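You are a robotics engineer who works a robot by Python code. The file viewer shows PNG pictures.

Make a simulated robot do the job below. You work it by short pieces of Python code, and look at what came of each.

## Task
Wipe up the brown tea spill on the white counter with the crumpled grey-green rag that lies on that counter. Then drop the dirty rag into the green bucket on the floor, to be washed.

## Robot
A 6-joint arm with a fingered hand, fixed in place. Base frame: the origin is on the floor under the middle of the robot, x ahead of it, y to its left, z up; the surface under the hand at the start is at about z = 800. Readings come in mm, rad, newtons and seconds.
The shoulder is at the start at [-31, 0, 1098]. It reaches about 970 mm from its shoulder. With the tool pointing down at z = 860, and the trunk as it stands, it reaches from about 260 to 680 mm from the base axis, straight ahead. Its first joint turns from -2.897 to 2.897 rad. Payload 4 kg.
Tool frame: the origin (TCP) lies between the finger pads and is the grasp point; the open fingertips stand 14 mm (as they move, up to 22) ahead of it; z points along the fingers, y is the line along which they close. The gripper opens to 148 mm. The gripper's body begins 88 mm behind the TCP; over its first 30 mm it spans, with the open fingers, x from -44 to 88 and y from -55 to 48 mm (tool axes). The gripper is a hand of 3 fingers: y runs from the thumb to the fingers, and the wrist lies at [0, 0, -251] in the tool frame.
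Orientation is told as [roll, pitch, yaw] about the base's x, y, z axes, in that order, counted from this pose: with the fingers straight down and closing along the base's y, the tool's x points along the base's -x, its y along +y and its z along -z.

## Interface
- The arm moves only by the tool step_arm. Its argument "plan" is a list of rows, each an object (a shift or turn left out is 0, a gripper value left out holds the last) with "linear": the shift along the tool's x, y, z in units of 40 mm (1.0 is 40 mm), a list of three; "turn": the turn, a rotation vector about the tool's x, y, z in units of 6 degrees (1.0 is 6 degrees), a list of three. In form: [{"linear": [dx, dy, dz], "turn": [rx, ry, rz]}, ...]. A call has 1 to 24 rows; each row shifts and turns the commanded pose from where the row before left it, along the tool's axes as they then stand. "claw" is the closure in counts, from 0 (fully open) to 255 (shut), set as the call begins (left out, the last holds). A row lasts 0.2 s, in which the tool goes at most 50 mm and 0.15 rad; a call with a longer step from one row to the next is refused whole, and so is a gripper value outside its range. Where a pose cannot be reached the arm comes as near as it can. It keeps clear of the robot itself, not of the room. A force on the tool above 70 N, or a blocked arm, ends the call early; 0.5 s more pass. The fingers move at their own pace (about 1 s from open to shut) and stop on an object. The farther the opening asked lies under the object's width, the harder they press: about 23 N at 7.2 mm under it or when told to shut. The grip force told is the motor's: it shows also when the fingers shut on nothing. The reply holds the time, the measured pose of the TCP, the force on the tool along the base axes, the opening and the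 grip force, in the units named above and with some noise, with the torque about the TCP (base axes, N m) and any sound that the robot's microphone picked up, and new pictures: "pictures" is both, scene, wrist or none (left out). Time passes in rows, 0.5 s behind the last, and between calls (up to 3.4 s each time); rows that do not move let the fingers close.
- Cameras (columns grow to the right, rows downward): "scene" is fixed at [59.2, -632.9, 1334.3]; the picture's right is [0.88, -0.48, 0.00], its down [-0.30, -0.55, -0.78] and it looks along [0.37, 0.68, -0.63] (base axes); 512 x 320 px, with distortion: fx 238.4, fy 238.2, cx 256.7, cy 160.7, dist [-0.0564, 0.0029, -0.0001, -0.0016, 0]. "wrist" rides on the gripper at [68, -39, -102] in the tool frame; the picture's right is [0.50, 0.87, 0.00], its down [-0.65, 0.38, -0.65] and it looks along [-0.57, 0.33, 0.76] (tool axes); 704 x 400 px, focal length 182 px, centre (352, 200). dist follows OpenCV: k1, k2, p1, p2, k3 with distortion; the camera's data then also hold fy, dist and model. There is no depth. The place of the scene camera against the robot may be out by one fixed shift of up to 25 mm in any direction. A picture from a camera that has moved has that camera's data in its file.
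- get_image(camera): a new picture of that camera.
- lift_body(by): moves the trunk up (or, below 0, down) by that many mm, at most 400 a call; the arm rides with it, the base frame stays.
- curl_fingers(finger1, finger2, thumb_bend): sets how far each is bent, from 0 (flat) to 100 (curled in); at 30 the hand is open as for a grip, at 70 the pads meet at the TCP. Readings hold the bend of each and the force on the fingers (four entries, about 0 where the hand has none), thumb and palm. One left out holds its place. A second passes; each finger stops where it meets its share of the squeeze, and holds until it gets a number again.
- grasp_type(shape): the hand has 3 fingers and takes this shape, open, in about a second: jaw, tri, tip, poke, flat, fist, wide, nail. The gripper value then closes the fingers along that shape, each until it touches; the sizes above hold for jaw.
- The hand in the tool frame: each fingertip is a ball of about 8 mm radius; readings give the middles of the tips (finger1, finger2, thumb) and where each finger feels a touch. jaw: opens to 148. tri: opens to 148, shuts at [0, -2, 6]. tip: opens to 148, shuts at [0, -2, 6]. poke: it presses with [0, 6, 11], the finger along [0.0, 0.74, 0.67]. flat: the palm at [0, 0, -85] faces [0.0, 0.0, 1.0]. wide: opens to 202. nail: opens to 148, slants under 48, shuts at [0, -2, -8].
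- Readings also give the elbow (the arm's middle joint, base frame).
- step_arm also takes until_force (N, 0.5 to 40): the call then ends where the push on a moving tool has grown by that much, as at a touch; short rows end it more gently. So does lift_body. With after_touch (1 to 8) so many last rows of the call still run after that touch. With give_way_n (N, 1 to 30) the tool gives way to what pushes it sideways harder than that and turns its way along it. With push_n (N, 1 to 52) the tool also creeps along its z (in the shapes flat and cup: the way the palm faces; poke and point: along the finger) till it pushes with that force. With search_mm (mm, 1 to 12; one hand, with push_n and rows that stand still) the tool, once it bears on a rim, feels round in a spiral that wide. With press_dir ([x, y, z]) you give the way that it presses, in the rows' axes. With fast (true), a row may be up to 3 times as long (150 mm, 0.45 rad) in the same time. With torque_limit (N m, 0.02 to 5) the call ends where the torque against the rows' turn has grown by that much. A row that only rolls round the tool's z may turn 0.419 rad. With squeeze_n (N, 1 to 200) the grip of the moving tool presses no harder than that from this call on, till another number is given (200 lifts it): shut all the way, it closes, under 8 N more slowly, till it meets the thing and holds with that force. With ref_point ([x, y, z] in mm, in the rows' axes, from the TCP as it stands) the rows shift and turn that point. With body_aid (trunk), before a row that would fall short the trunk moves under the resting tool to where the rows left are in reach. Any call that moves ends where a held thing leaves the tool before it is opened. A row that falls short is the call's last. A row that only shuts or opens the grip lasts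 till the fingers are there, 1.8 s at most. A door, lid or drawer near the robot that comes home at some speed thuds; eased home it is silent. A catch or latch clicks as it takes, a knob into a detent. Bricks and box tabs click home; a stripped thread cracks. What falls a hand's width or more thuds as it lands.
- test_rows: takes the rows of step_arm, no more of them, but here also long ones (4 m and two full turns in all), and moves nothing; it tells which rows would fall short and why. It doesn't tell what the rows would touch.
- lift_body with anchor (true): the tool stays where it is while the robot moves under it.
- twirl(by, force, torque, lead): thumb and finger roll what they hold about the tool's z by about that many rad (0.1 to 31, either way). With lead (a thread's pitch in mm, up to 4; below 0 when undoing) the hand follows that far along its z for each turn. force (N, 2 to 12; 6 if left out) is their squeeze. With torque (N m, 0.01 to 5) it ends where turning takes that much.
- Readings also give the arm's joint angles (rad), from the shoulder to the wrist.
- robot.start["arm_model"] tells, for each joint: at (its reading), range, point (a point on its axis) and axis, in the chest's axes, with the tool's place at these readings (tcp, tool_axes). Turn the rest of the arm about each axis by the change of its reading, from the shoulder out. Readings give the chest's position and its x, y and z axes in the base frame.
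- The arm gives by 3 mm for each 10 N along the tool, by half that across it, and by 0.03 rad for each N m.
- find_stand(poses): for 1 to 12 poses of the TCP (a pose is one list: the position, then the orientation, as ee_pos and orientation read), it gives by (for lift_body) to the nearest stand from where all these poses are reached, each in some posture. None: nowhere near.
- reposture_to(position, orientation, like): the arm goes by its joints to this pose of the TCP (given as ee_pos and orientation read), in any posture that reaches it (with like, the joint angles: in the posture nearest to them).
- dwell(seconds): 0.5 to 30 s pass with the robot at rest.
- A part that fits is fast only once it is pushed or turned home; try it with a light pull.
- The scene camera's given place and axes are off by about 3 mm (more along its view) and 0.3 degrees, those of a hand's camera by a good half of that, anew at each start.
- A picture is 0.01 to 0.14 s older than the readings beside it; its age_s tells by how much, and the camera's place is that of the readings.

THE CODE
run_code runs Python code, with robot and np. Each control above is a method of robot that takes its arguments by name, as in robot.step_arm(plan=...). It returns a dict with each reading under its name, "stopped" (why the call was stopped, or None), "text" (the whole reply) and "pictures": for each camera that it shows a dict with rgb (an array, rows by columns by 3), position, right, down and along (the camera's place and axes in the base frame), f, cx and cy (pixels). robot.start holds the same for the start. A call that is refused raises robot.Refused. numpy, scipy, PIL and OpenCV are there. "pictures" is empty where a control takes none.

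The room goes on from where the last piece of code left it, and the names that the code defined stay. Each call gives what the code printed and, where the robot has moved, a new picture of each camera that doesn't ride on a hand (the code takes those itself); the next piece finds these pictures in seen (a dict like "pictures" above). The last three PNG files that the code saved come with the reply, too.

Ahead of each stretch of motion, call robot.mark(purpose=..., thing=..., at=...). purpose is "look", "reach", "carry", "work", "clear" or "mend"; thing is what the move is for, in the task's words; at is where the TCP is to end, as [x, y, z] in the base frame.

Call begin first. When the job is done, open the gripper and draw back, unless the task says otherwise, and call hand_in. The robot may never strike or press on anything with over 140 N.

Request:
begin()

```text
The code runs in /workdir/runs/start0.
time_s: 0.0
ee_pos: [487.1, 223.2, 1034.8]
orientation: [0.0, 0.001, 0.0]
ft_force: [0.5, -0.5, -0.5]
ft_torque: [-0.07, -0.01, 0.01]
grip_width: 147.9
finger_force: 0.0
shape: jaw
bend: [30.0, 30.0, 30.0]
finger forces: [0.1, 0.1, 0.1, 0.0, 0.0, 0.0]
fingertips: [[71.4, 40.0, 6.4], [-70.7, 41.5, 5.6], [0.0, -81.5, 5.7]]
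joint angles: [-0.433, 0.428, 0.0, 1.426, -0.072, 1.148, -1.114]
elbow: [187.5, 79.7, 1394.1]
trunk travel left (down, up): [-250.0, 67.0]
chest position: [-60.6, 1.0, 1104.4]
chest axes: [[0.988, 0.0, -0.1541], [0.0, 1.0, 0.0], [0.1541, 0.0, 0.988]]
at 0 s; pictures: scene
```

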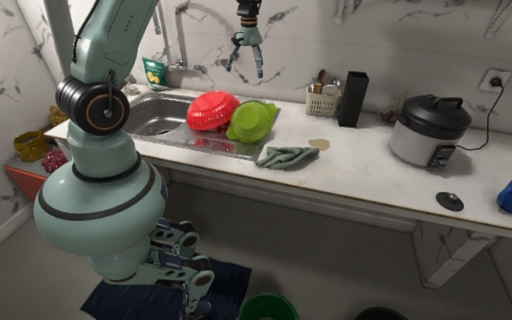

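```python
import numpy as np, cv2
from PIL import Image
print(robot.start.keys())
print(robot.start['arm_model'])
s=robot.get_image(camera='scene'); w=robot.get_image(camera='wrist')
print(s['text']); print(w['text'])
S=s['pictures']['scene']; W=w['pictures']['wrist']
for P in (S,W): print({k:v for k,v in P.items() if k!='rgb'})
Image.fromarray(S['rgb']).resize((1536,960),Image.BICUBIC).save('s.png')
Image.fromarray(W['rgb']).resize((1408,800),Image.BICUBIC).save('w.png')
```

```text
dict_keys(['stopped', 'text', 'time_s', 'ee_pos', 'orientation', 'ft_force', 'ft_torque', 'grip_width', 'finger_force', 'shape', 'bend', 'finger forces', 'fingertips', 'joint angles', 'elbow', 'trunk travel left (down, up)', 'chest position', 'chest axes', 'pictures', 'arm_model'])
{'at': [-0.43284, 0.42708, 0.0, 1.42663, -0.07121, 1.14773, -1.11317], 'range': [[-2.86234, 2.86234], [-1.46608, 2.05949], [0.0, 0.0], [0.03491, 2.56563], [-2.86234, 2.86234], [-2.00713, 2.00713], [-3.00197, 3.00197]], 'point': [[30.0, 0.0, -167.5], [30.0, 0.0, 0.0], [72.2, 19.5, 102.2], [202.2, 79.5, 325.0], [308.2, 128.5, 330.7], [513.1, 223.2, 265.1], [523.9, 223.2, 195.9]], 'axis': [[0.0, 0.0, -1.0], [-0.4194, 0.9078, 0.0], [0.0, 0.0, 0.0], [-0.4194, 0.9078, 0.0], [0.8717, 0.4027, -0.279], [-0.4364, 0.8972, -0.0683], [0.1547, 0.0, -0.988]], 'slides': [False, False, False, False, False, False, False], 'tcp': [551.9, 223.2, 17.4], 'tool_axes': [[-0.988, 0.0001, -0.1547], [0.0001, 1.0, 0.0], [0.1547, 0.0, -0.988]]}
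taken
taken
{'position': array([  59.2, -632.9, 1334.3]), 'right': array([ 0.8792, -0.4764,  0.    ]), 'down': array([-0.2995, -0.5526, -0.7778]), 'along': array([ 0.3706,  0.6838, -0.6285]), 'f': 238.4, 'cx': 256.7, 'cy': 160.7, 'fy': 238.2, 'dist': array([-0.0564,  0.0029, -0.0001, -0.0016,  0.    ]), 'model': 'radial', 'age_s': 0.032}
{'position': array([ 420.3,  182.9, 1136.6]), 'right': array([-0.5004,  0.8658, -0.0017]), 'down': array([0.6544, 0.3796, 0.6539]), 'along': array([ 0.5668,  0.3261, -0.7566]), 'f': 181.6, 'cx': 352.0, 'cy': 200.0, 'age_s': 0.049}
at 0 s; pictures: s.png, w.png
```

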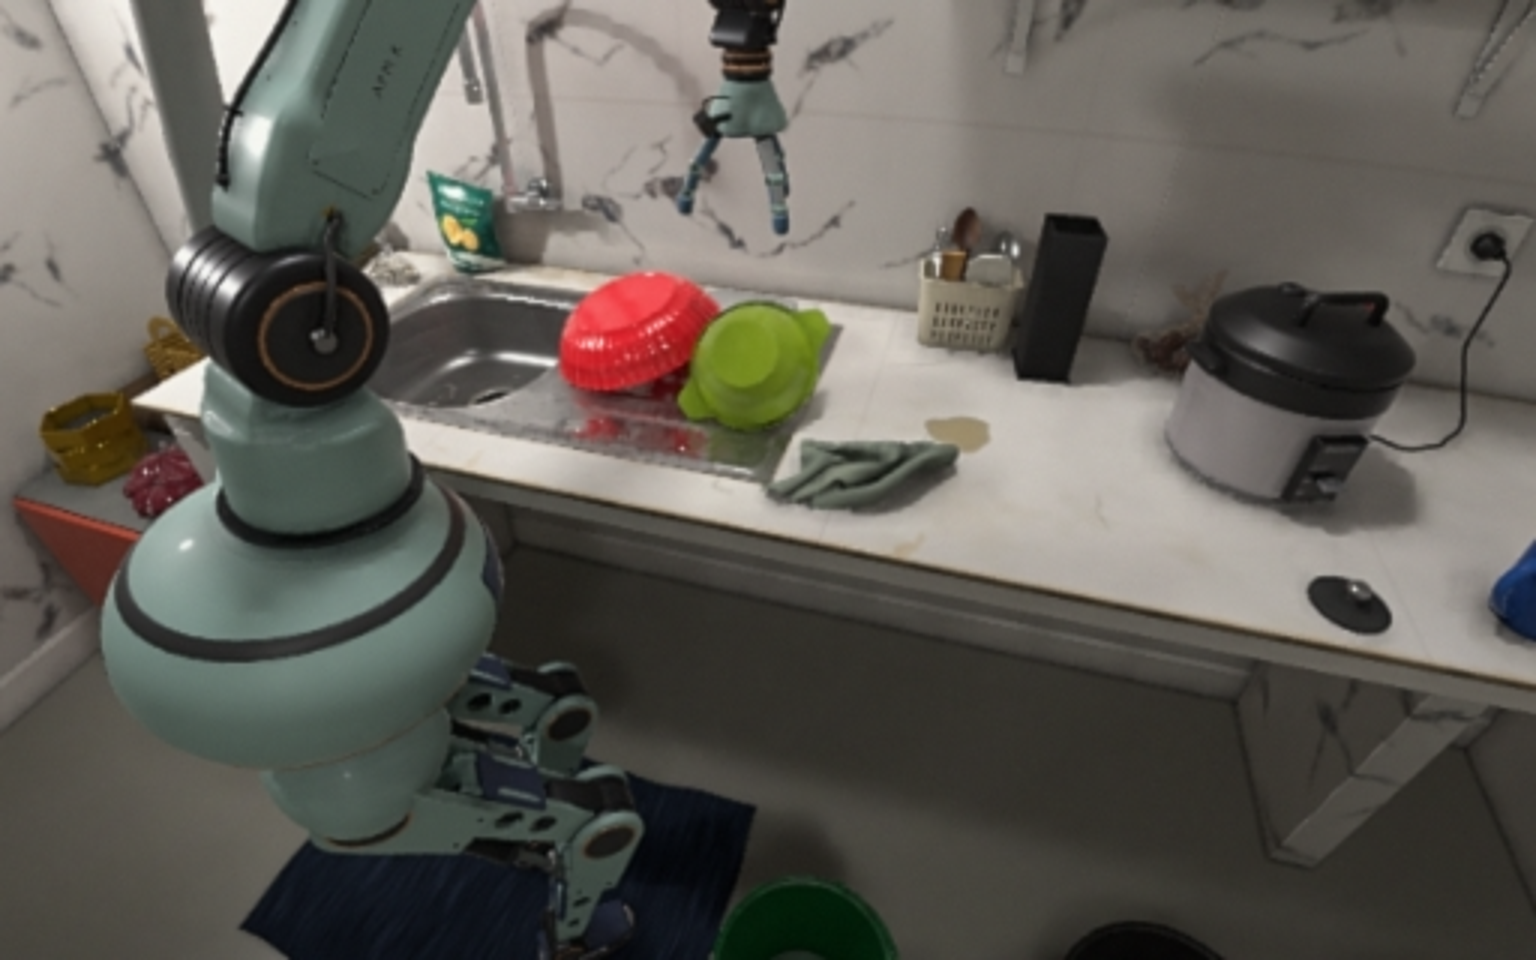

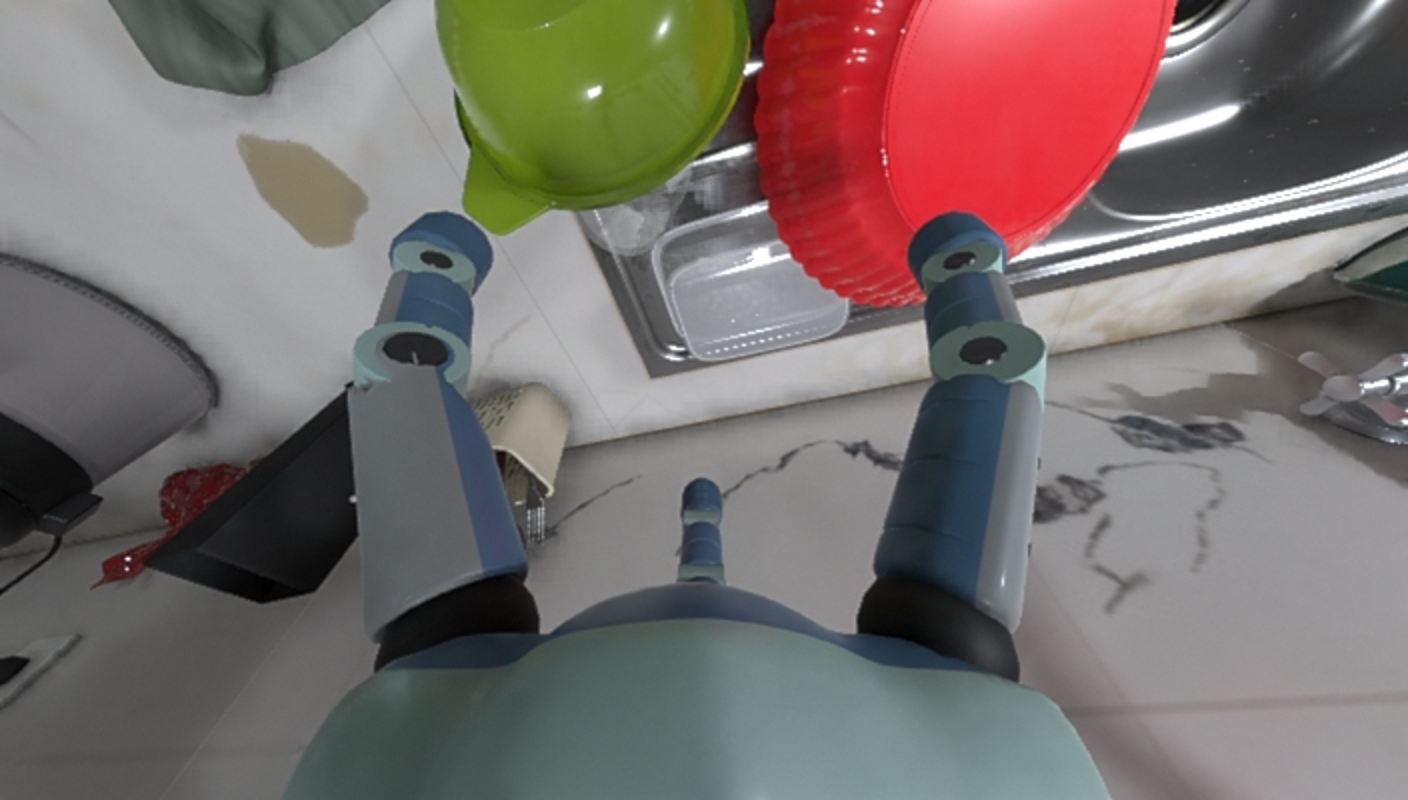

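```python
from scipy.spatial.transform import Rotation as Rot
def ray(P,u,v):
    if 'dist' in P:
        K=np.array([[P['f'],0,P['cx']],[0,P['fy'],P['cy']],[0,0,1]])
        x,y=cv2.undistortPoints(np.array([[[u,v]]],float),K,np.array(P['dist']))[0,0]
    else: x,y=(u-P['cx'])/P['f'],(v-P['cy'])/P['f']
    d=P['right']*x+P['down']*y+P['along']; return d/np.linalg.norm(d)
def bp(P,u,v,z):
    d=ray(P,u,v); return P['position']+d*(z-P['position'][2])/d[2]
def proj(P,X):
    X=np.asarray(X,float).reshape(-1,3)-P['position']
    z=X@P['along']; x=X@P['right']/z; y=X@P['down']/z
    if 'dist' in P:
        k1,k2,p1,p2,k3=P['dist']; r2=x*x+y*y; k=1+k1*r2+k2*r2**2
        x,y=x*k+2*p1*x*y+p2*(r2+2*x*x), y*k+p1*(r2+2*y*y)+2*p2*x*y
    o=np.stack([x*P['f']+P['cx'],y*P.get('fy',P['f'])+P['cy']],1); o[z<=0]=-1e4
    return o
def tri(obs):
    A=np.zeros((3,3));b=np.zeros(3)
    for P,u,v in obs:
        d=ray(P,u,v);M=np.eye(3)-np.outer(d,d);A+=M;b+=M@P['position']
    X=np.linalg.solve(A,b); return X,[np.round(proj(P,X)[0]-[u,v],1) for P,u,v in obs]
def ortho(P,z,x0,x1,y0,y1,s=2,grid=50):
    # picture up = +x, left = +y
    xs=np.arange(x1,x0,-1/s); ys=np.arange(y1,y0,-1/s)
    Xg,Yg=np.meshgrid(xs,ys,indexing='ij')
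    uv=proj(P,np.stack([Xg.ravel(),Yg.ravel(),np.full(Xg.size,z)],1)).astype(np.float32)
    im=cv2.remap(P['rgb'],uv[:,0].reshape(Xg.shape),uv[:,1].reshape(Xg.shape),cv2.INTER_CUBIC)
    if grid:
        ov=im.copy()
        for x in range(int(np.ceil(x0/grid))*grid,int(x1),grid):
            r=int((x1-x)*s); cv2.line(ov,(0,r),(im.shape[1],r),(0,0,255),1); cv2.putText(im,str(x),(2,r-2),0,0.4,(255,0,0),1); cv2.putText(ov,str(x),(2,r-2),0,0.4,(255,0,0),1)
        for y in range(int(np.ceil(y0/grid))*grid,int(y1),grid):
            c=int((y1-y)*s); cv2.line(ov,(c,0),(c,im.shape[0]),(0,0,255),1); cv2.putText(im,str(y),(c+2,12),0,0.4,(255,0,0),1); cv2.putText(ov,str(y),(c+2,12),0,0.4,(255,0,0),1)
        im=cv2.addWeighted(im,0.75,ov,0.25,0)
    return im
Image.fromarray(ortho(S,800,200,900,-450,300,1.5)).save('os.png')
Image.fromarray(ortho(W,800,200,900,-450,300,1.5)).save('ow.png')
Image.fromarray(S['rgb'][120:190,235:345]).resize((1320,840),Image.BICUBIC).save('crop.png')
print('spill',tri([(S,957/3-.33,432/3-.33),(W,305/2,190/2)]))
```

```text
spill (array([642.33524756, -70.79856512, 796.72436819]), [array([-0.1,  0.1]), array([-0.2,  0.2])])
at 0 s; pictures: os.png, ow.png, crop.png
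```

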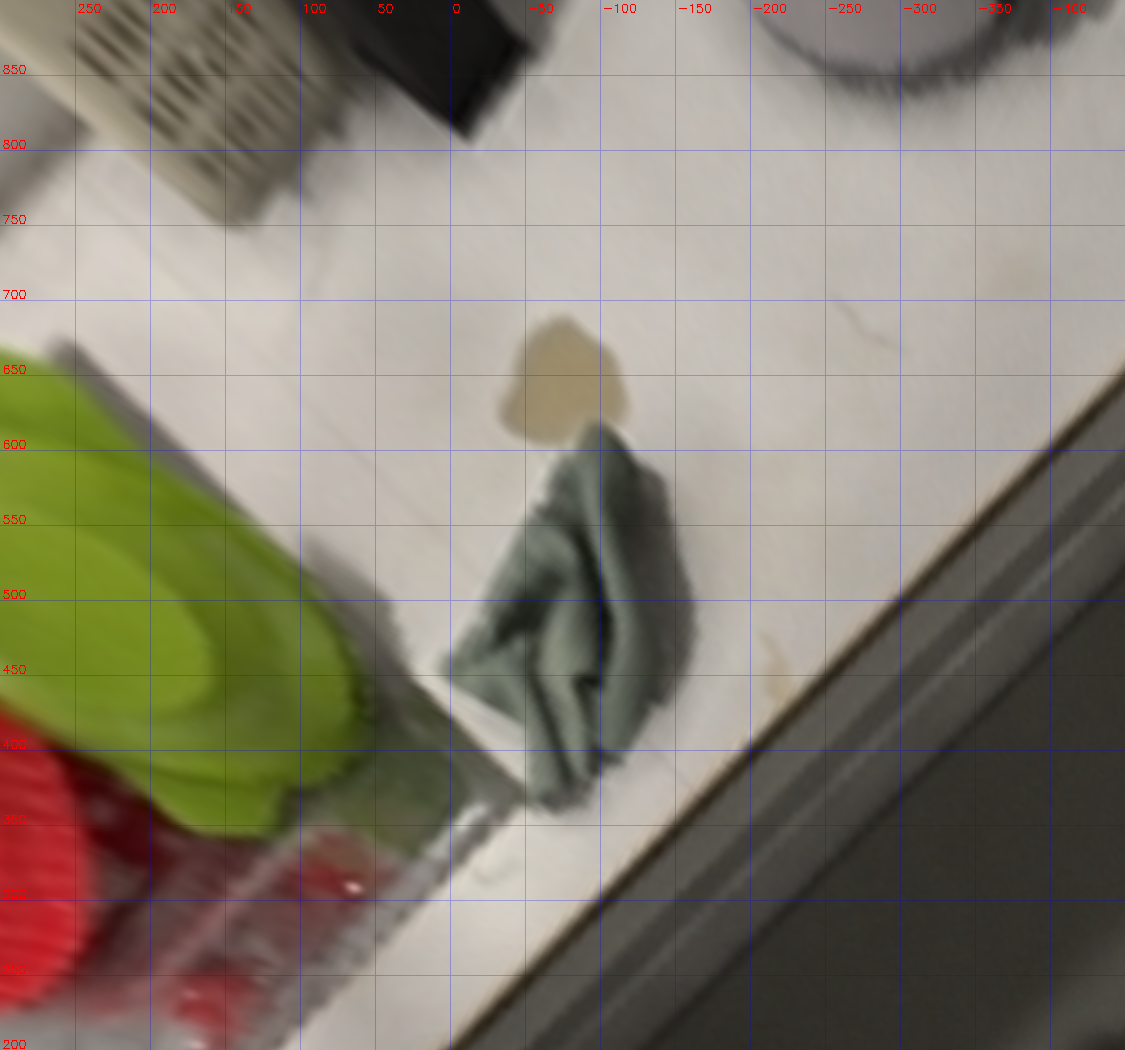

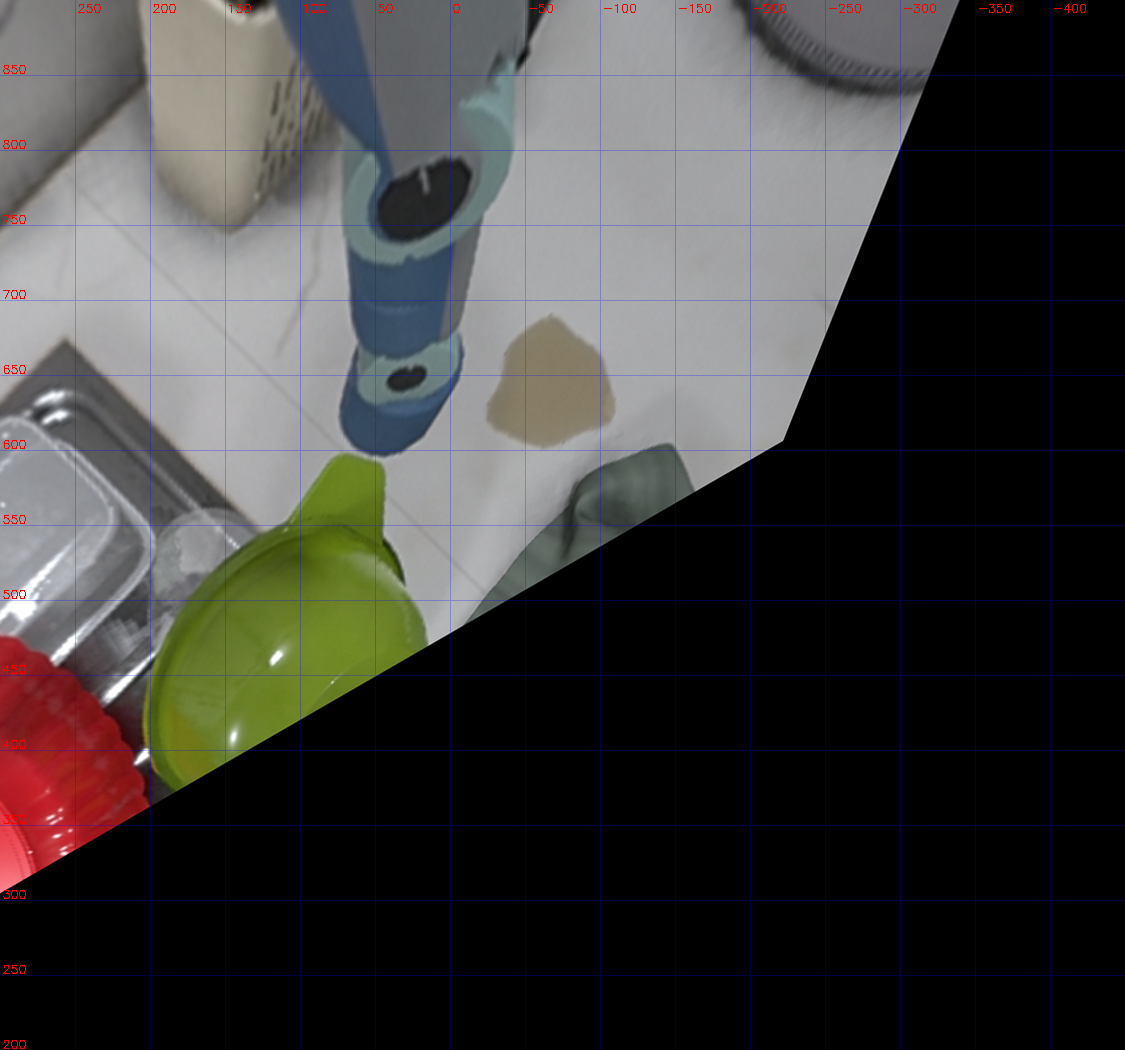

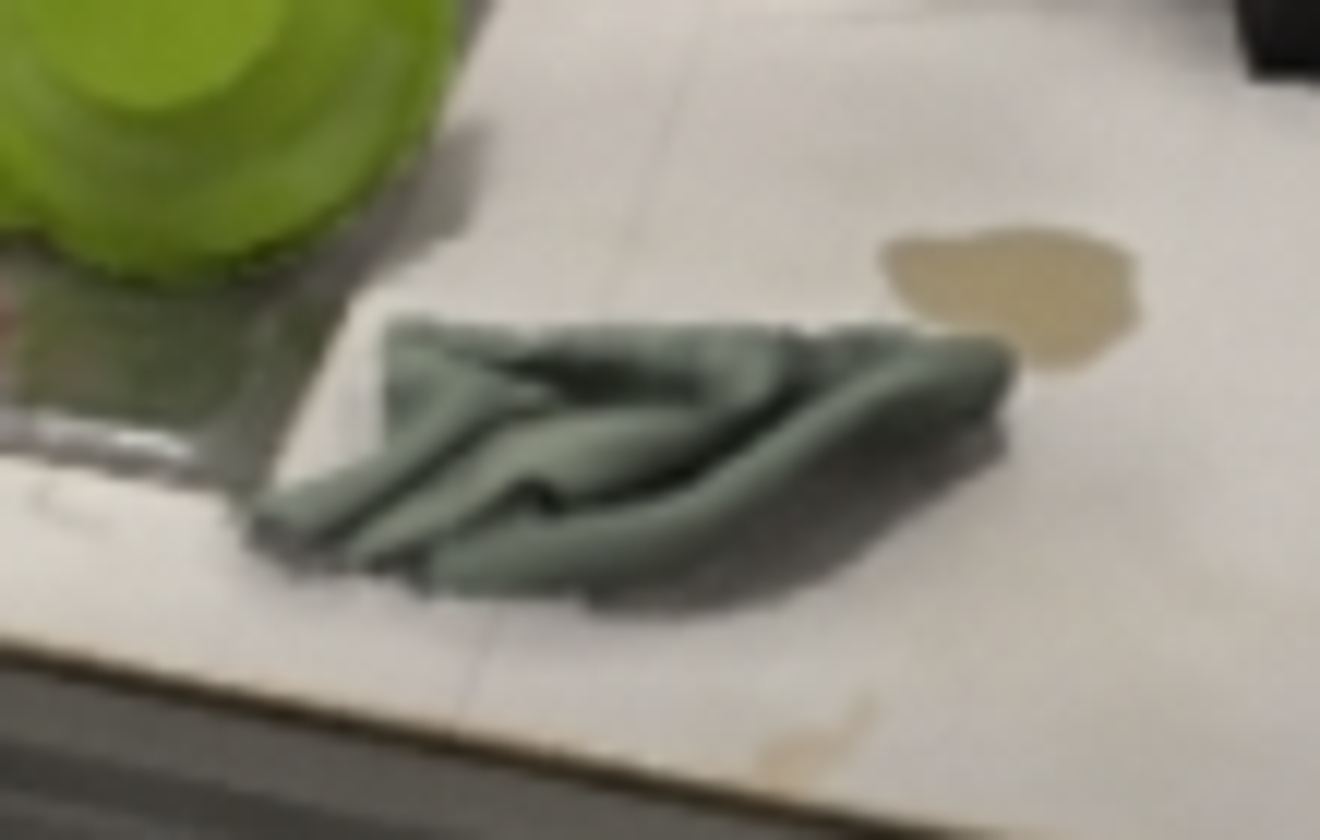

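```python
Image.fromarray(np.clip(S['rgb'][270:320,215:325].astype(float)*2.2,0,255).astype(np.uint8)).resize((1320,600),Image.BICUBIC).save('crop.png')
pts=[(714,958),(722,922),(750,892),(805,878),(850,890),(882,920),(897,958)]
for z in (150,200,250,300,350):
    Q=np.array([bp(S,(u-1)/3,(v-1)/3,z)[:2] for u,v in pts])
    A=np.c_[2*Q,np.ones(len(Q))]; c=np.linalg.lstsq(A,(Q**2).sum(1),rcond=None)[0]
    print(z,c[:2].round(),np.sqrt(c[2]+c[0]**2+c[1]**2).round())
for p in ([480,-85,810,0,0,0],[700,-70,815,0,0,0],[720,-70,815,0,0,0],[680,-120,815,0,0,0],[200,-380,500,0,0,-1],[200,-380,400,0,0,-1],[200,-380,600,0,0,-1]):
    r=robot.find_stand(poses=[p]); print(p,r['text'])
Image.fromarray(ortho(S,250,-200,700,-900,100,1)).save('os.png')
```

```text
150 [ 263. -360.] 137.0
200 [ 255. -371.] 131.0
250 [ 246. -383.] 126.0
300 [ 238. -394.] 120.0
350 [ 229. -406.] 114.0
[480, -85, 810, 0, 0, 0] by: 0.0
[700, -70, 815, 0, 0, 0] by: None
[720, -70, 815, 0, 0, 0] by: None
[680, -120, 815, 0, 0, 0] by: None
[200, -380, 500, 0, 0, -1] by: 0.0
[200, -380, 400, 0, 0, -1] by: -100.0
[200, -380, 600, 0, 0, -1] by: 0.0
at 0 s; pictures: scene, crop.png, os.png
```

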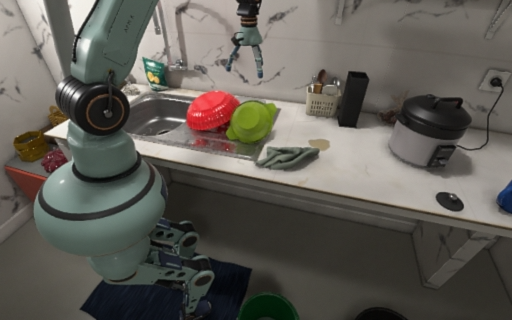

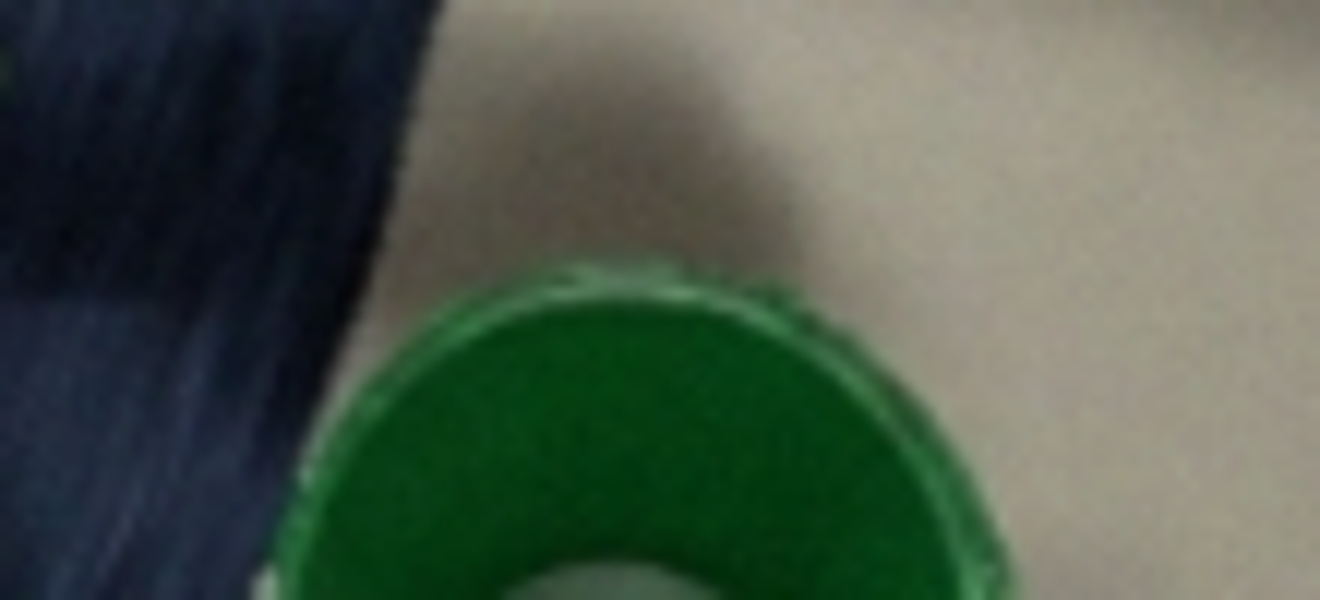

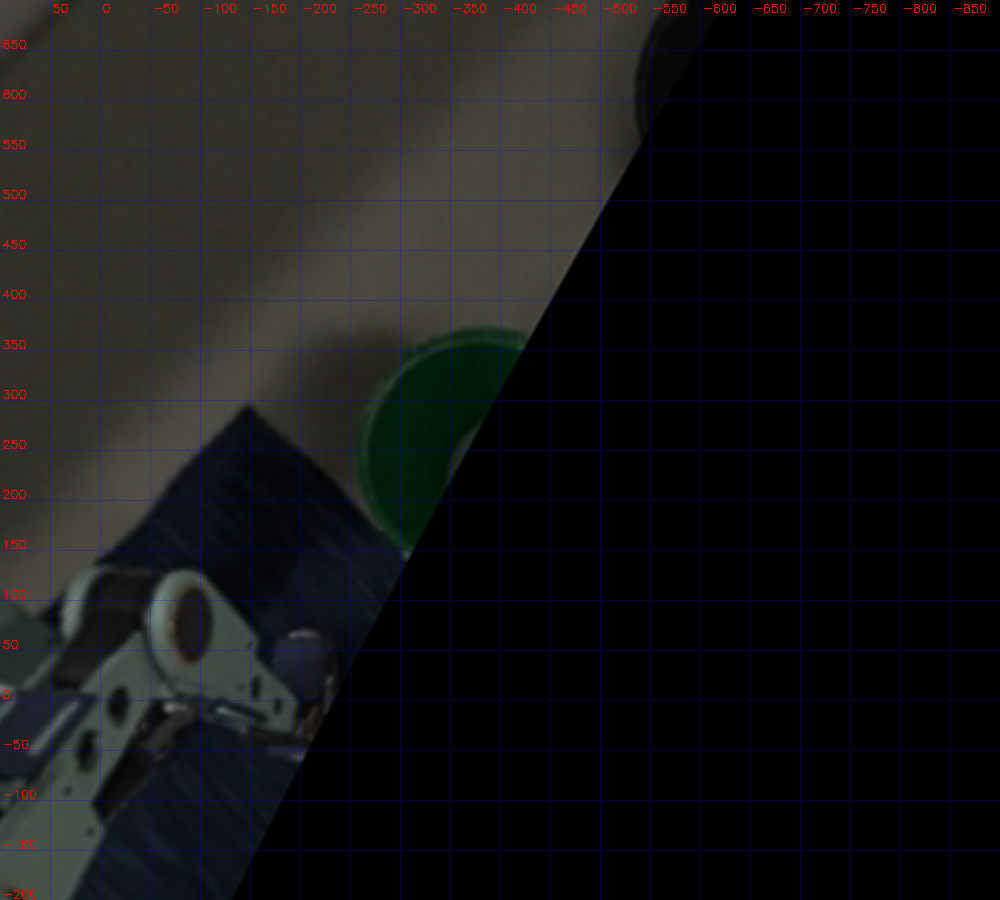

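```python
from scipy.interpolate import CubicSpline, PchipInterpolator
from scipy.spatial.transform import Slerp
R0=np.diag([-1.,1,-1])
def Rm(o): return Rot.from_euler('xyz',o).as_matrix()@R0
last=robot.start
def rows_from(poses,p=None,R=None):
    p=np.array(last['ee_pos'],float) if p is None else np.array(p,float); R=Rm(last['orientation']) if R is None else R
    rows=[]
    for q,Q in poses:
        rows.append({'linear':(R.T@(np.array(q)-p)/40).tolist(),'turn':(Rot.from_matrix(R.T@Q).as_rotvec()/np.radians(6)).tolist()})
        p,R=np.array(q,float),Q
    return rows
def path(wps,o_end=None,n=10,ease=True,p0=None,o0=None):
    p0=np.array(last['ee_pos'] if p0 is None else p0,float); o0=last['orientation'] if o0 is None else o0
    P=np.array([p0]+list(wps),float); d=np.r_[0,np.cumsum(np.linalg.norm(np.diff(P,axis=0),axis=1))]
    f=PchipInterpolator(d/d[-1],P,axis=0)
    tt=np.linspace(0,1,400); L=np.r_[0,np.cumsum(np.linalg.norm(np.diff(f(tt),axis=0),axis=1))]; L/=L[-1]
    v=np.ones(n)
    if ease and n>=5: v[0]=v[-1]=0.45; v[1]=v[-2]=0.85
    s=np.cumsum(v)/v.sum(); s[-1]=1
    sl=Slerp([0,1],Rot.from_matrix([Rm(o0),Rm(o0 if o_end is None else o_end)]))
    return [(f(np.interp(k,L,tt)),sl(k).as_matrix()) for k in s]
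def show(r):
    print({k:r.get(k) for k in ('stopped','time_s','ee_pos','orientation','ft_force','ft_torque','grip_width','finger_force','finger forces','joint angles')})
def step(rows,**k):
    global last
    last=robot.step_arm(plan=rows,**k); print(last['text']); return last
def snap(cam='wrist',name=None,k=2):
    P=robot.get_image(camera=cam)['pictures'][cam]
    if name: Image.fromarray(P['rgb']).resize((P['rgb'].shape[1]*k,P['rgb'].shape[0]*k),Image.BICUBIC).save(name)
    return P
rows=rows_from(path([[484,60,1030],[478,-50,995],[475,-85,945]],[0,0,0],n=10))
print(robot.test_rows(plan=rows)['text'])
robot.mark(purpose='reach',thing='grey-green rag',at=[475,-85,945])
step(rows)
W1=snap('wrist','w.png'); S1=snap('scene')
Image.fromarray(ortho(W1,815,300,750,-300,150,2)).save('ow.png')
```

```text
every row is in reach
fingertips at the last pose, as now bent (base frame): [[404.0, -44.0, 939.0], [546.0, -44.0, 939.0], [475.0, -167.0, 939.0]]
time_s: 2.5
ee_pos: [476.0, -85.9, 944.0]
orientation: [0.0, 0.001, 0.0]
ft_force: [-0.7, -0.7, 0.8]
ft_torque: [-0.01, 0.01, 0.0]
grip_width: 147.9
finger_force: 0.1
shape: jaw
bend: [30.0, 30.0, 30.0]
finger forces: [0.0, 0.0, 0.0, 0.0, 0.0, 0.1]
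fingertips: [[71.4, 40.0, 6.4], [-70.7, 41.5, 5.6], [0.0, -81.5, 5.7]]
joint angles: [0.176, 0.403, 0.0, 1.738, 0.037, 0.848, -1.77]
elbow: [196.8, -32.1, 1396.6]
joints allow a turn about the tool's z of: [4.712, -1.222]
trunk travel left (down, up): [-250.0, 67.0]
chest position: [-60.7, 1.0, 1104.4]
chest axes: [[0.9881, 0.0, -0.1541], [0.0, 1.0, 0.0], [0.1541, 0.0, 0.9881]]
at 3 s; pictures: scene, w.png, ow.png
```

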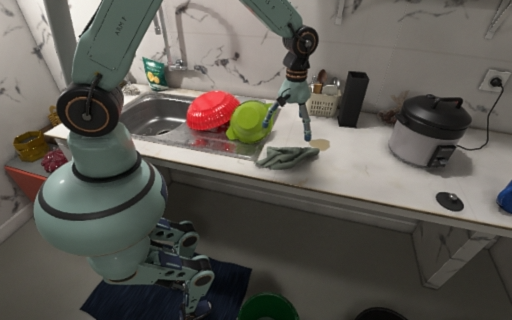

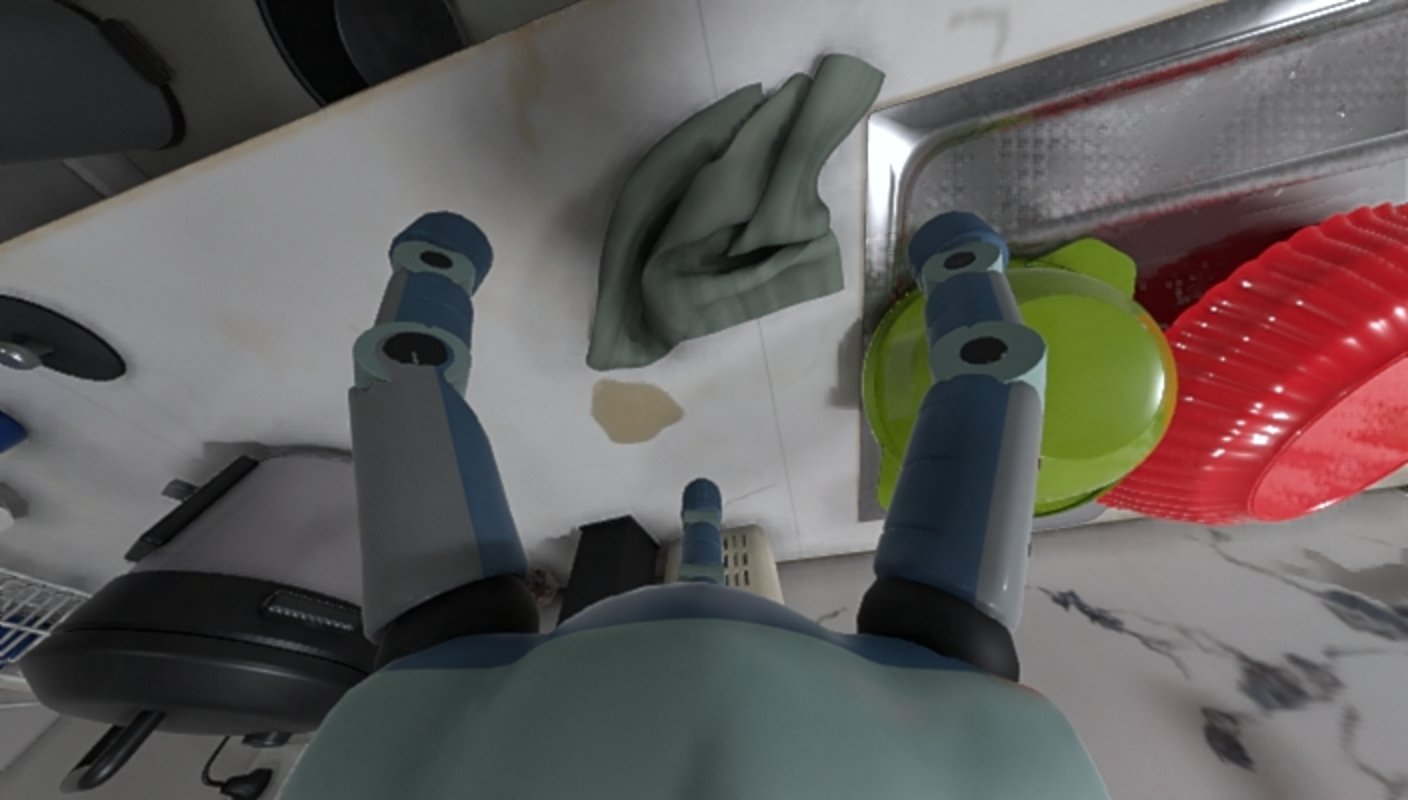

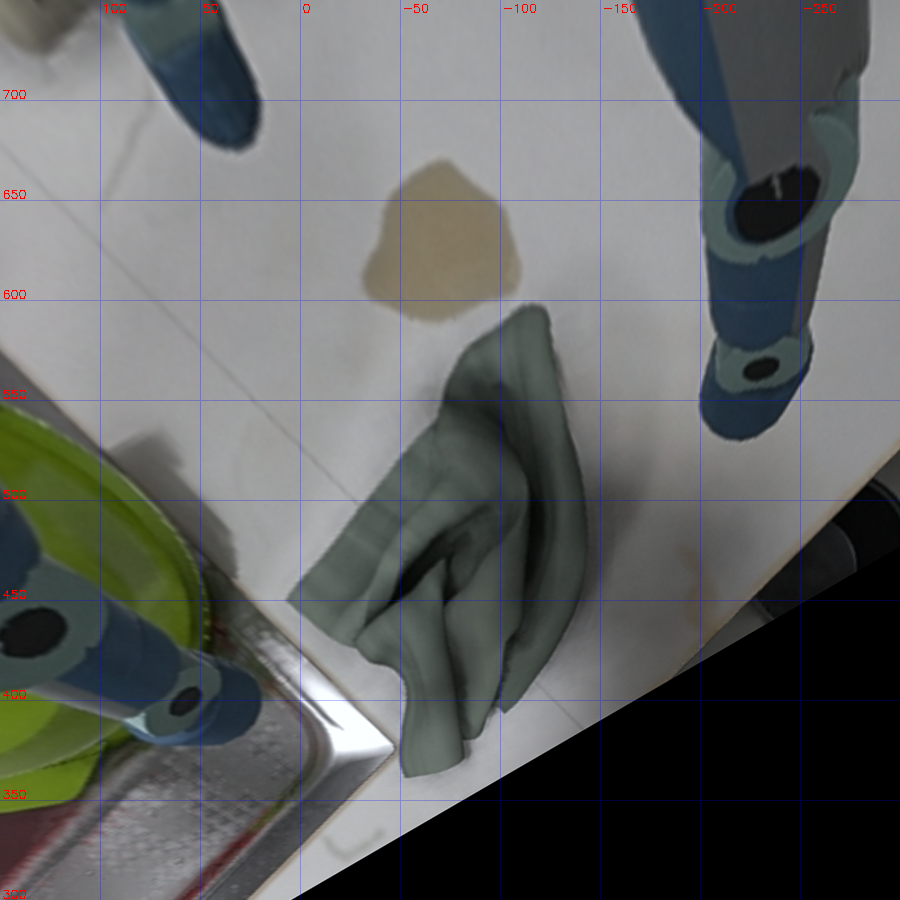

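```python
def h(P,u,v,k=2): return (P,(u+.5)/k-.5,(v+.5)/k-.5)
for a,b in [((240,136),(597,383)),((367,203),(684,412)),((325,246),(625,444)),((650,378),(860,521))]:
    print(tri([h(W,*a),h(W1,*b)]))
def spillmask(P,z):
    im=ortho(P,z,590,720,-140,0,2,grid=0).astype(float)
    m=(im[...,0]-im[...,2]>22)&(im[...,0]>im[...,1])&(im[...,0]>80)
    i,j=np.nonzero(m); return 720-i.mean()/2,0-j.mean()/2,m.sum()/4,720-i.max()/2,720-i.min()/2,-j.max()/2,-j.min()/2
for z in (790,795,800,805): print(z,np.round(spillmask(W,z),1),np.round(spillmask(W1,z),1),np.round(spillmask(S,z),1))
def c(u,v): return (S,235+(u+.5)/12-.5,120+(v+.5)/12-.5)
for a,b in [((1010,355),(597,362)),((390,320),(843,289)),((765,360),(650,265)),((255,520),(860,62)),((350,560),(803,76)),((550,395),(735,253))]:
    print(tri([c(*a),h(W1,*b)]))
Image.fromarray(np.clip(W1['rgb'][10:240,270:470]*1.6,0,255).astype(np.uint8)).resize((1000,1150),Image.BICUBIC).save('crop.png')
```

```text
(array([ 621.5305885 , -107.3984981 ,  800.01227485]), [array([-0.6,  0.6]), array([ 0.5, -0.6])])
(array([623.08182491, -24.78234551, 796.67824984]), [array([ 1.3, -1.7]), array([-1. ,  1.6])])
(array([683.60862987, -57.39223298, 800.90717213]), [array([ 0.1, -0.1]), array([-0.1,  0.1])])
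(array([671.88860638, 255.83378632, 800.47881568]), [array([ 0.4, -0.6]), array([-0.4,  0.6])])
790 [ 648.4  -74.8 4575.2  610.5  693.5 -116.   -35. ] [ 649.5  -65.  4356.   613.   693.  -104.5  -25.5] [ 653.4  -64.6 5853.   610.5  702.5 -111.5  -20. ]
795 [ 645.1  -71.  4449.5  608.   689.5 -111.5  -32. ] [ 644.8  -66.1 4188.2  609.   687.5 -105.   -27.5] [ 648.   -69.9 5745.8  605.5  697.  -116.5  -25.5]
800 [ 641.8  -67.3 4316.   605.5  685.5 -107.   -29. ] [ 640.2  -67.3 4023.5  605.   682.  -105.5  -29.5] [ 642.6  -75.1 5632.   600.5  691.  -121.5  -31. ]
805 [ 638.6  -63.6 4188.   602.5  682.  -103.   -25.5] [ 635.5  -68.4 3864.   601.   676.5 -105.5  -31.5] [ 637.1  -80.3 5536.8  595.   685.  -126.   -37. ]
(array([ 597.35648742, -116.25687559,  812.33917223]), [array([-0.9,  0.6]), array([-1.5,  2. ])])
(array([456.08004137,  18.42647396, 792.5824404 ]), [array([-0.5, -0.2]), array([-1.5,  0.3])])
(array([ 494.97117816, -116.16637263,  846.65773947]), [array([-1.9,  0.5]), array([-4.8,  3.9])])
(array([362.87417689, -63.81872538, 803.79697431]), [array([-0.3, -0.1]), array([-1.2,  0.4])])
(array([381.36786264, -84.52396498, 796.8503101 ]), [array([-0.7, -0.2]), array([-2.6,  1.1])])
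(array([465.62376917, -67.33998957, 814.56895587]), [array([ 0.5, -0. ]), array([ 1.4, -0.8])])
at 3 s; pictures: crop.png
```

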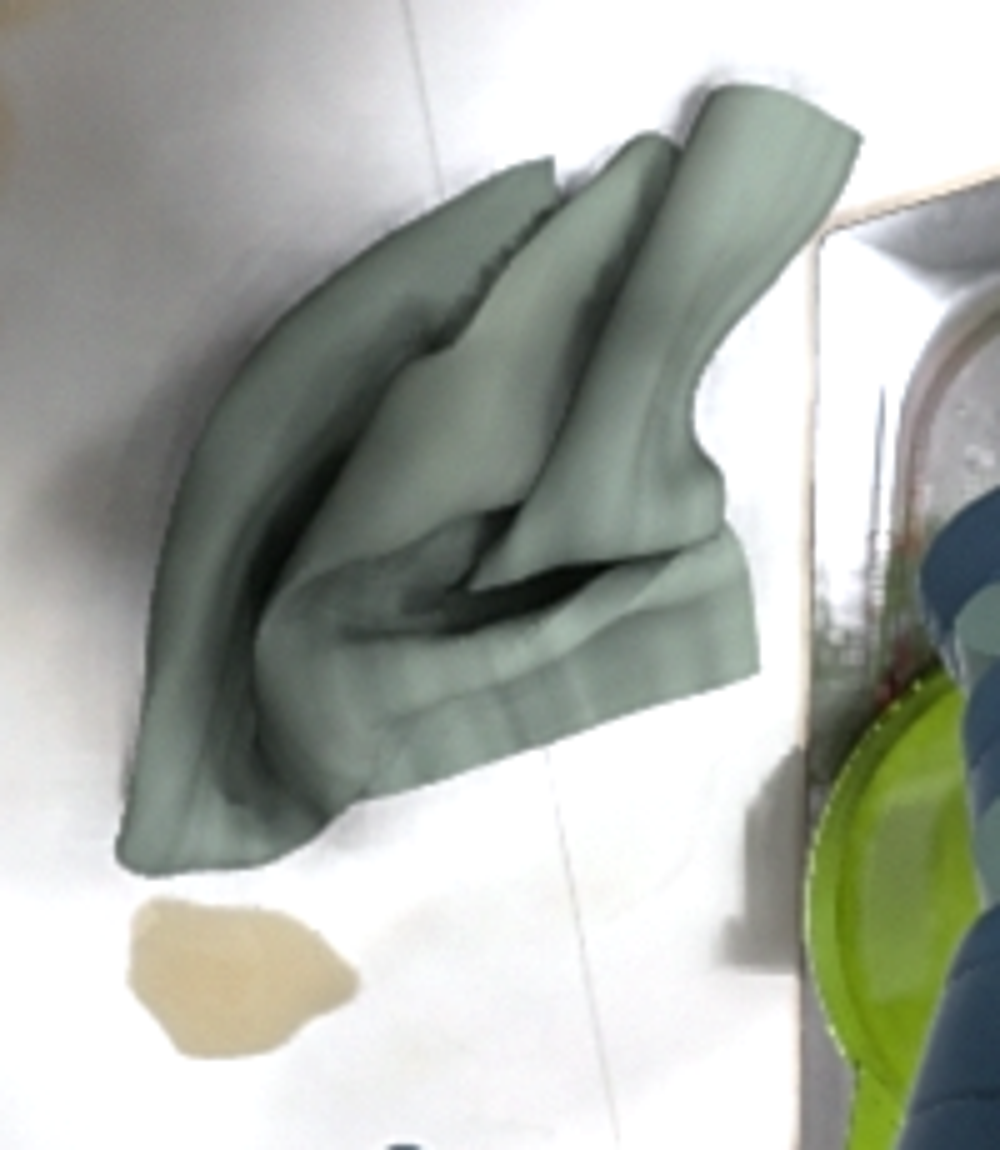

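```python
robot.mark(purpose='reach',thing='grey-green rag',at=[487,-86,823])
step(rows_from(path([[487,-86,823]],[0,0,0],n=7)))
W2=snap('wrist')
step([{}]*6,claw=255)
W3=snap('wrist'); S3=snap('scene')
Image.fromarray(np.vstack([W2['rgb'],W3['rgb']])).resize((1056,1200),Image.BICUBIC).save('w.png')
Image.fromarray(S3['rgb'][90:190,235:355]).resize((1200,1000),Image.BICUBIC).save('crop.png')
```

```text
time_s: 4.4
ee_pos: [486.9, -84.4, 824.3]
orientation: [0.0, 0.001, 0.0]
ft_force: [-1.3, -0.3, 0.4]
ft_torque: [-0.01, -0.04, 0.0]
grip_width: 147.9
finger_force: 0.1
shape: jaw
bend: [30.0, 30.0, 30.0]
finger forces: [0.1, 0.1, 0.0, 0.0, 0.0, 0.0]
fingertips: [[71.4, 40.0, 6.4], [-70.7, 41.5, 5.6], [0.0, -81.5, 5.7]]
joint angles: [0.162, 0.639, 0.0, 1.733, 0.044, 0.618, -1.766]
elbow: [259.1, -41.2, 1336.3]
joints allow a turn about the tool's z of: [4.712, -1.222]
trunk travel left (down, up): [-250.0, 67.0]
chest position: [-60.6, 1.0, 1104.4]
chest axes: [[0.988, 0.0, -0.1542], [0.0, 1.0, 0.0], [0.1542, 0.0, 0.988]]
time_s: 7.3
ee_pos: [487.0, -84.4, 824.6]
orientation: [0.0, 0.001, 0.0]
ft_force: [0.3, -0.5, -0.2]
mean force: [0.08, -0.07, 0.04]
ft_torque: [-0.02, -0.02, -0.04]
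grip_width: 95.0
finger_force: 0.1
shape: jaw
bend: [47.0, 48.0, 39.0]
finger forces: [0.1, 0.0, 0.0, 0.1, 0.1, 0.0]
fingertips: [[43.2, 24.9, 6.0], [-42.8, 25.8, 6.2], [-0.1, -68.6, 6.5]]
joint angles: [0.162, 0.637, 0.0, 1.733, 0.044, 0.618, -1.766]
elbow: [259.4, -40.9, 1338.2]
joints allow a turn about the tool's z of: [4.712, -1.222]
trunk travel left (down, up): [-250.0, 67.0]
chest position: [-60.6, 1.0, 1104.4]
chest axes: [[0.988, 0.0, -0.1542], [0.0, 1.0, 0.0], [0.1542, 0.0, 0.988]]
at 8 s; pictures: scene, w.png, crop.png
```

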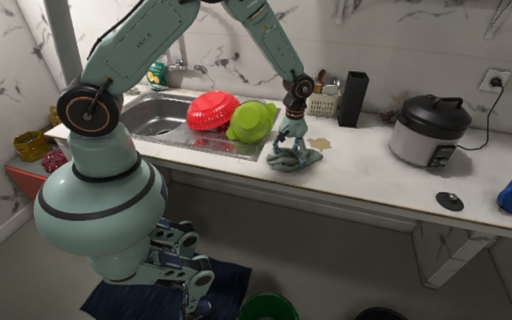

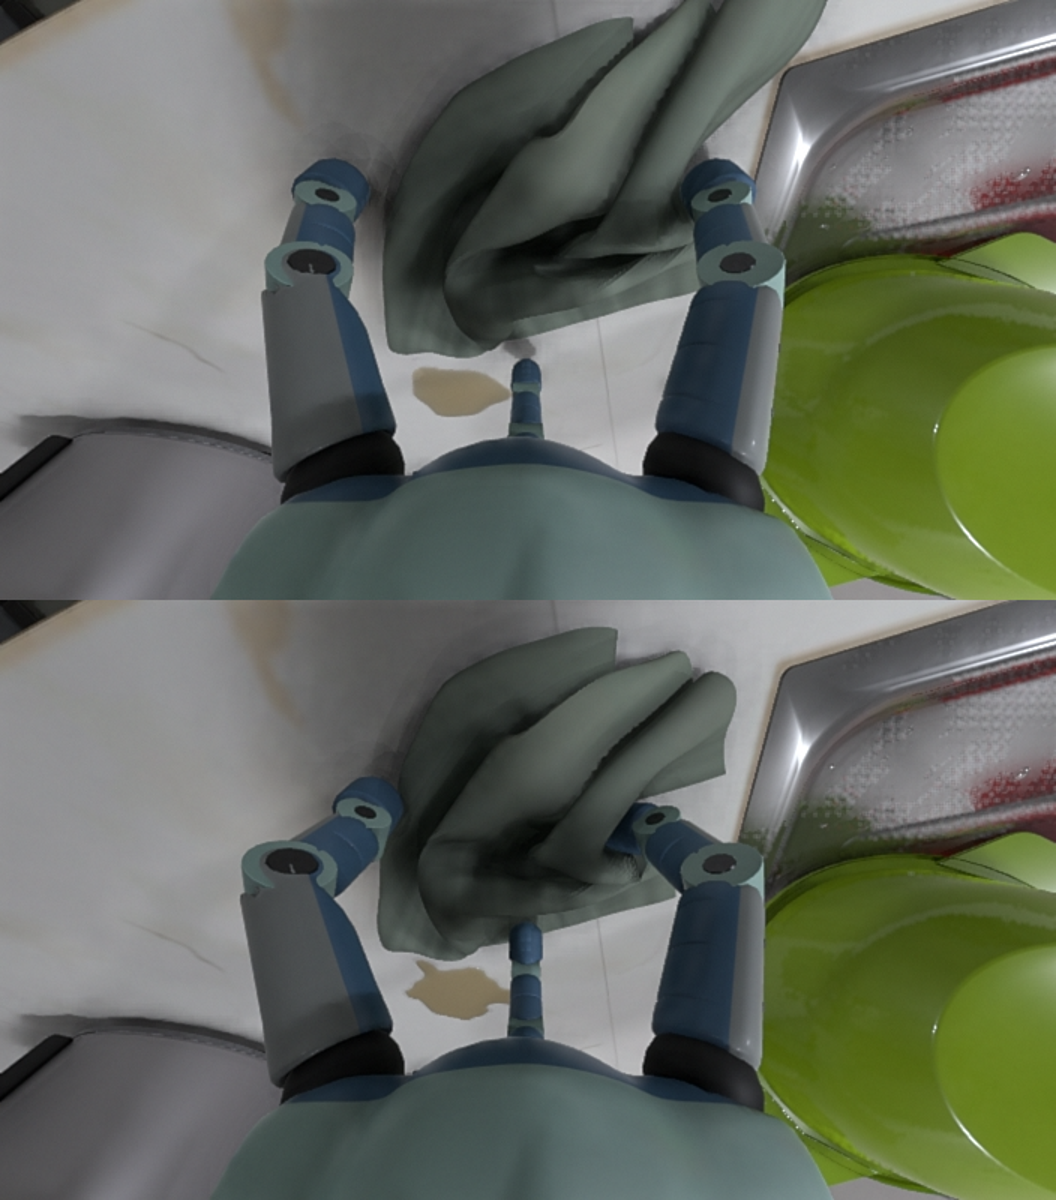

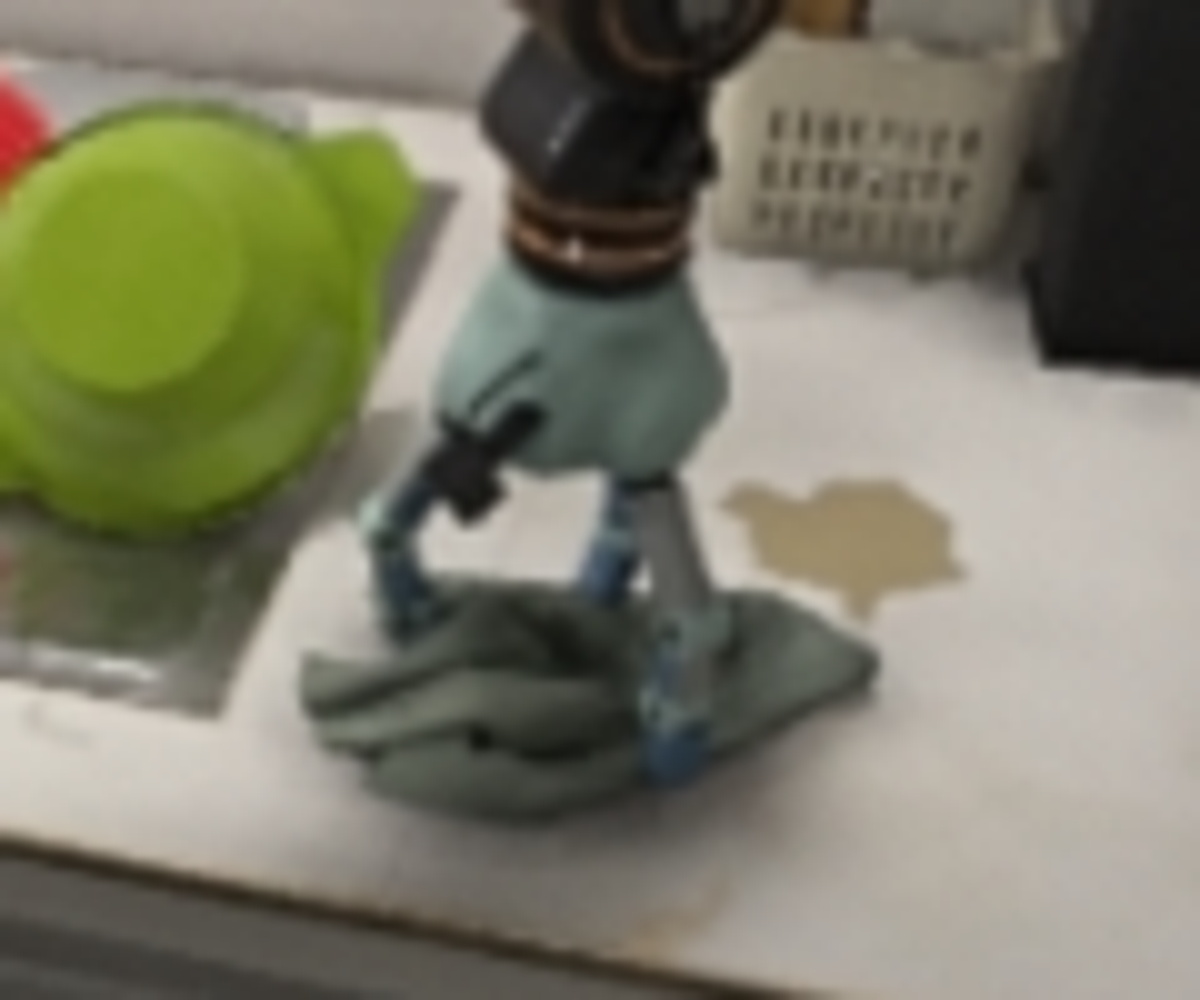

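```python
r=robot.get_image(camera='wrist'); print({k:v for k,v in r.items() if k!='pictures'})
W4=r['pictures']['wrist']; S4=snap('scene')
Image.fromarray(W4['rgb']).resize((1408,800),Image.BICUBIC).save('w.png')
Image.fromarray(S4['rgb'][90:190,235:355]).resize((1200,1000),Image.BICUBIC).save('crop.png')
```

```text
{'stopped': None, 'text': 'taken', 'taken': ''}
at 11 s; pictures: w.png, crop.png
```

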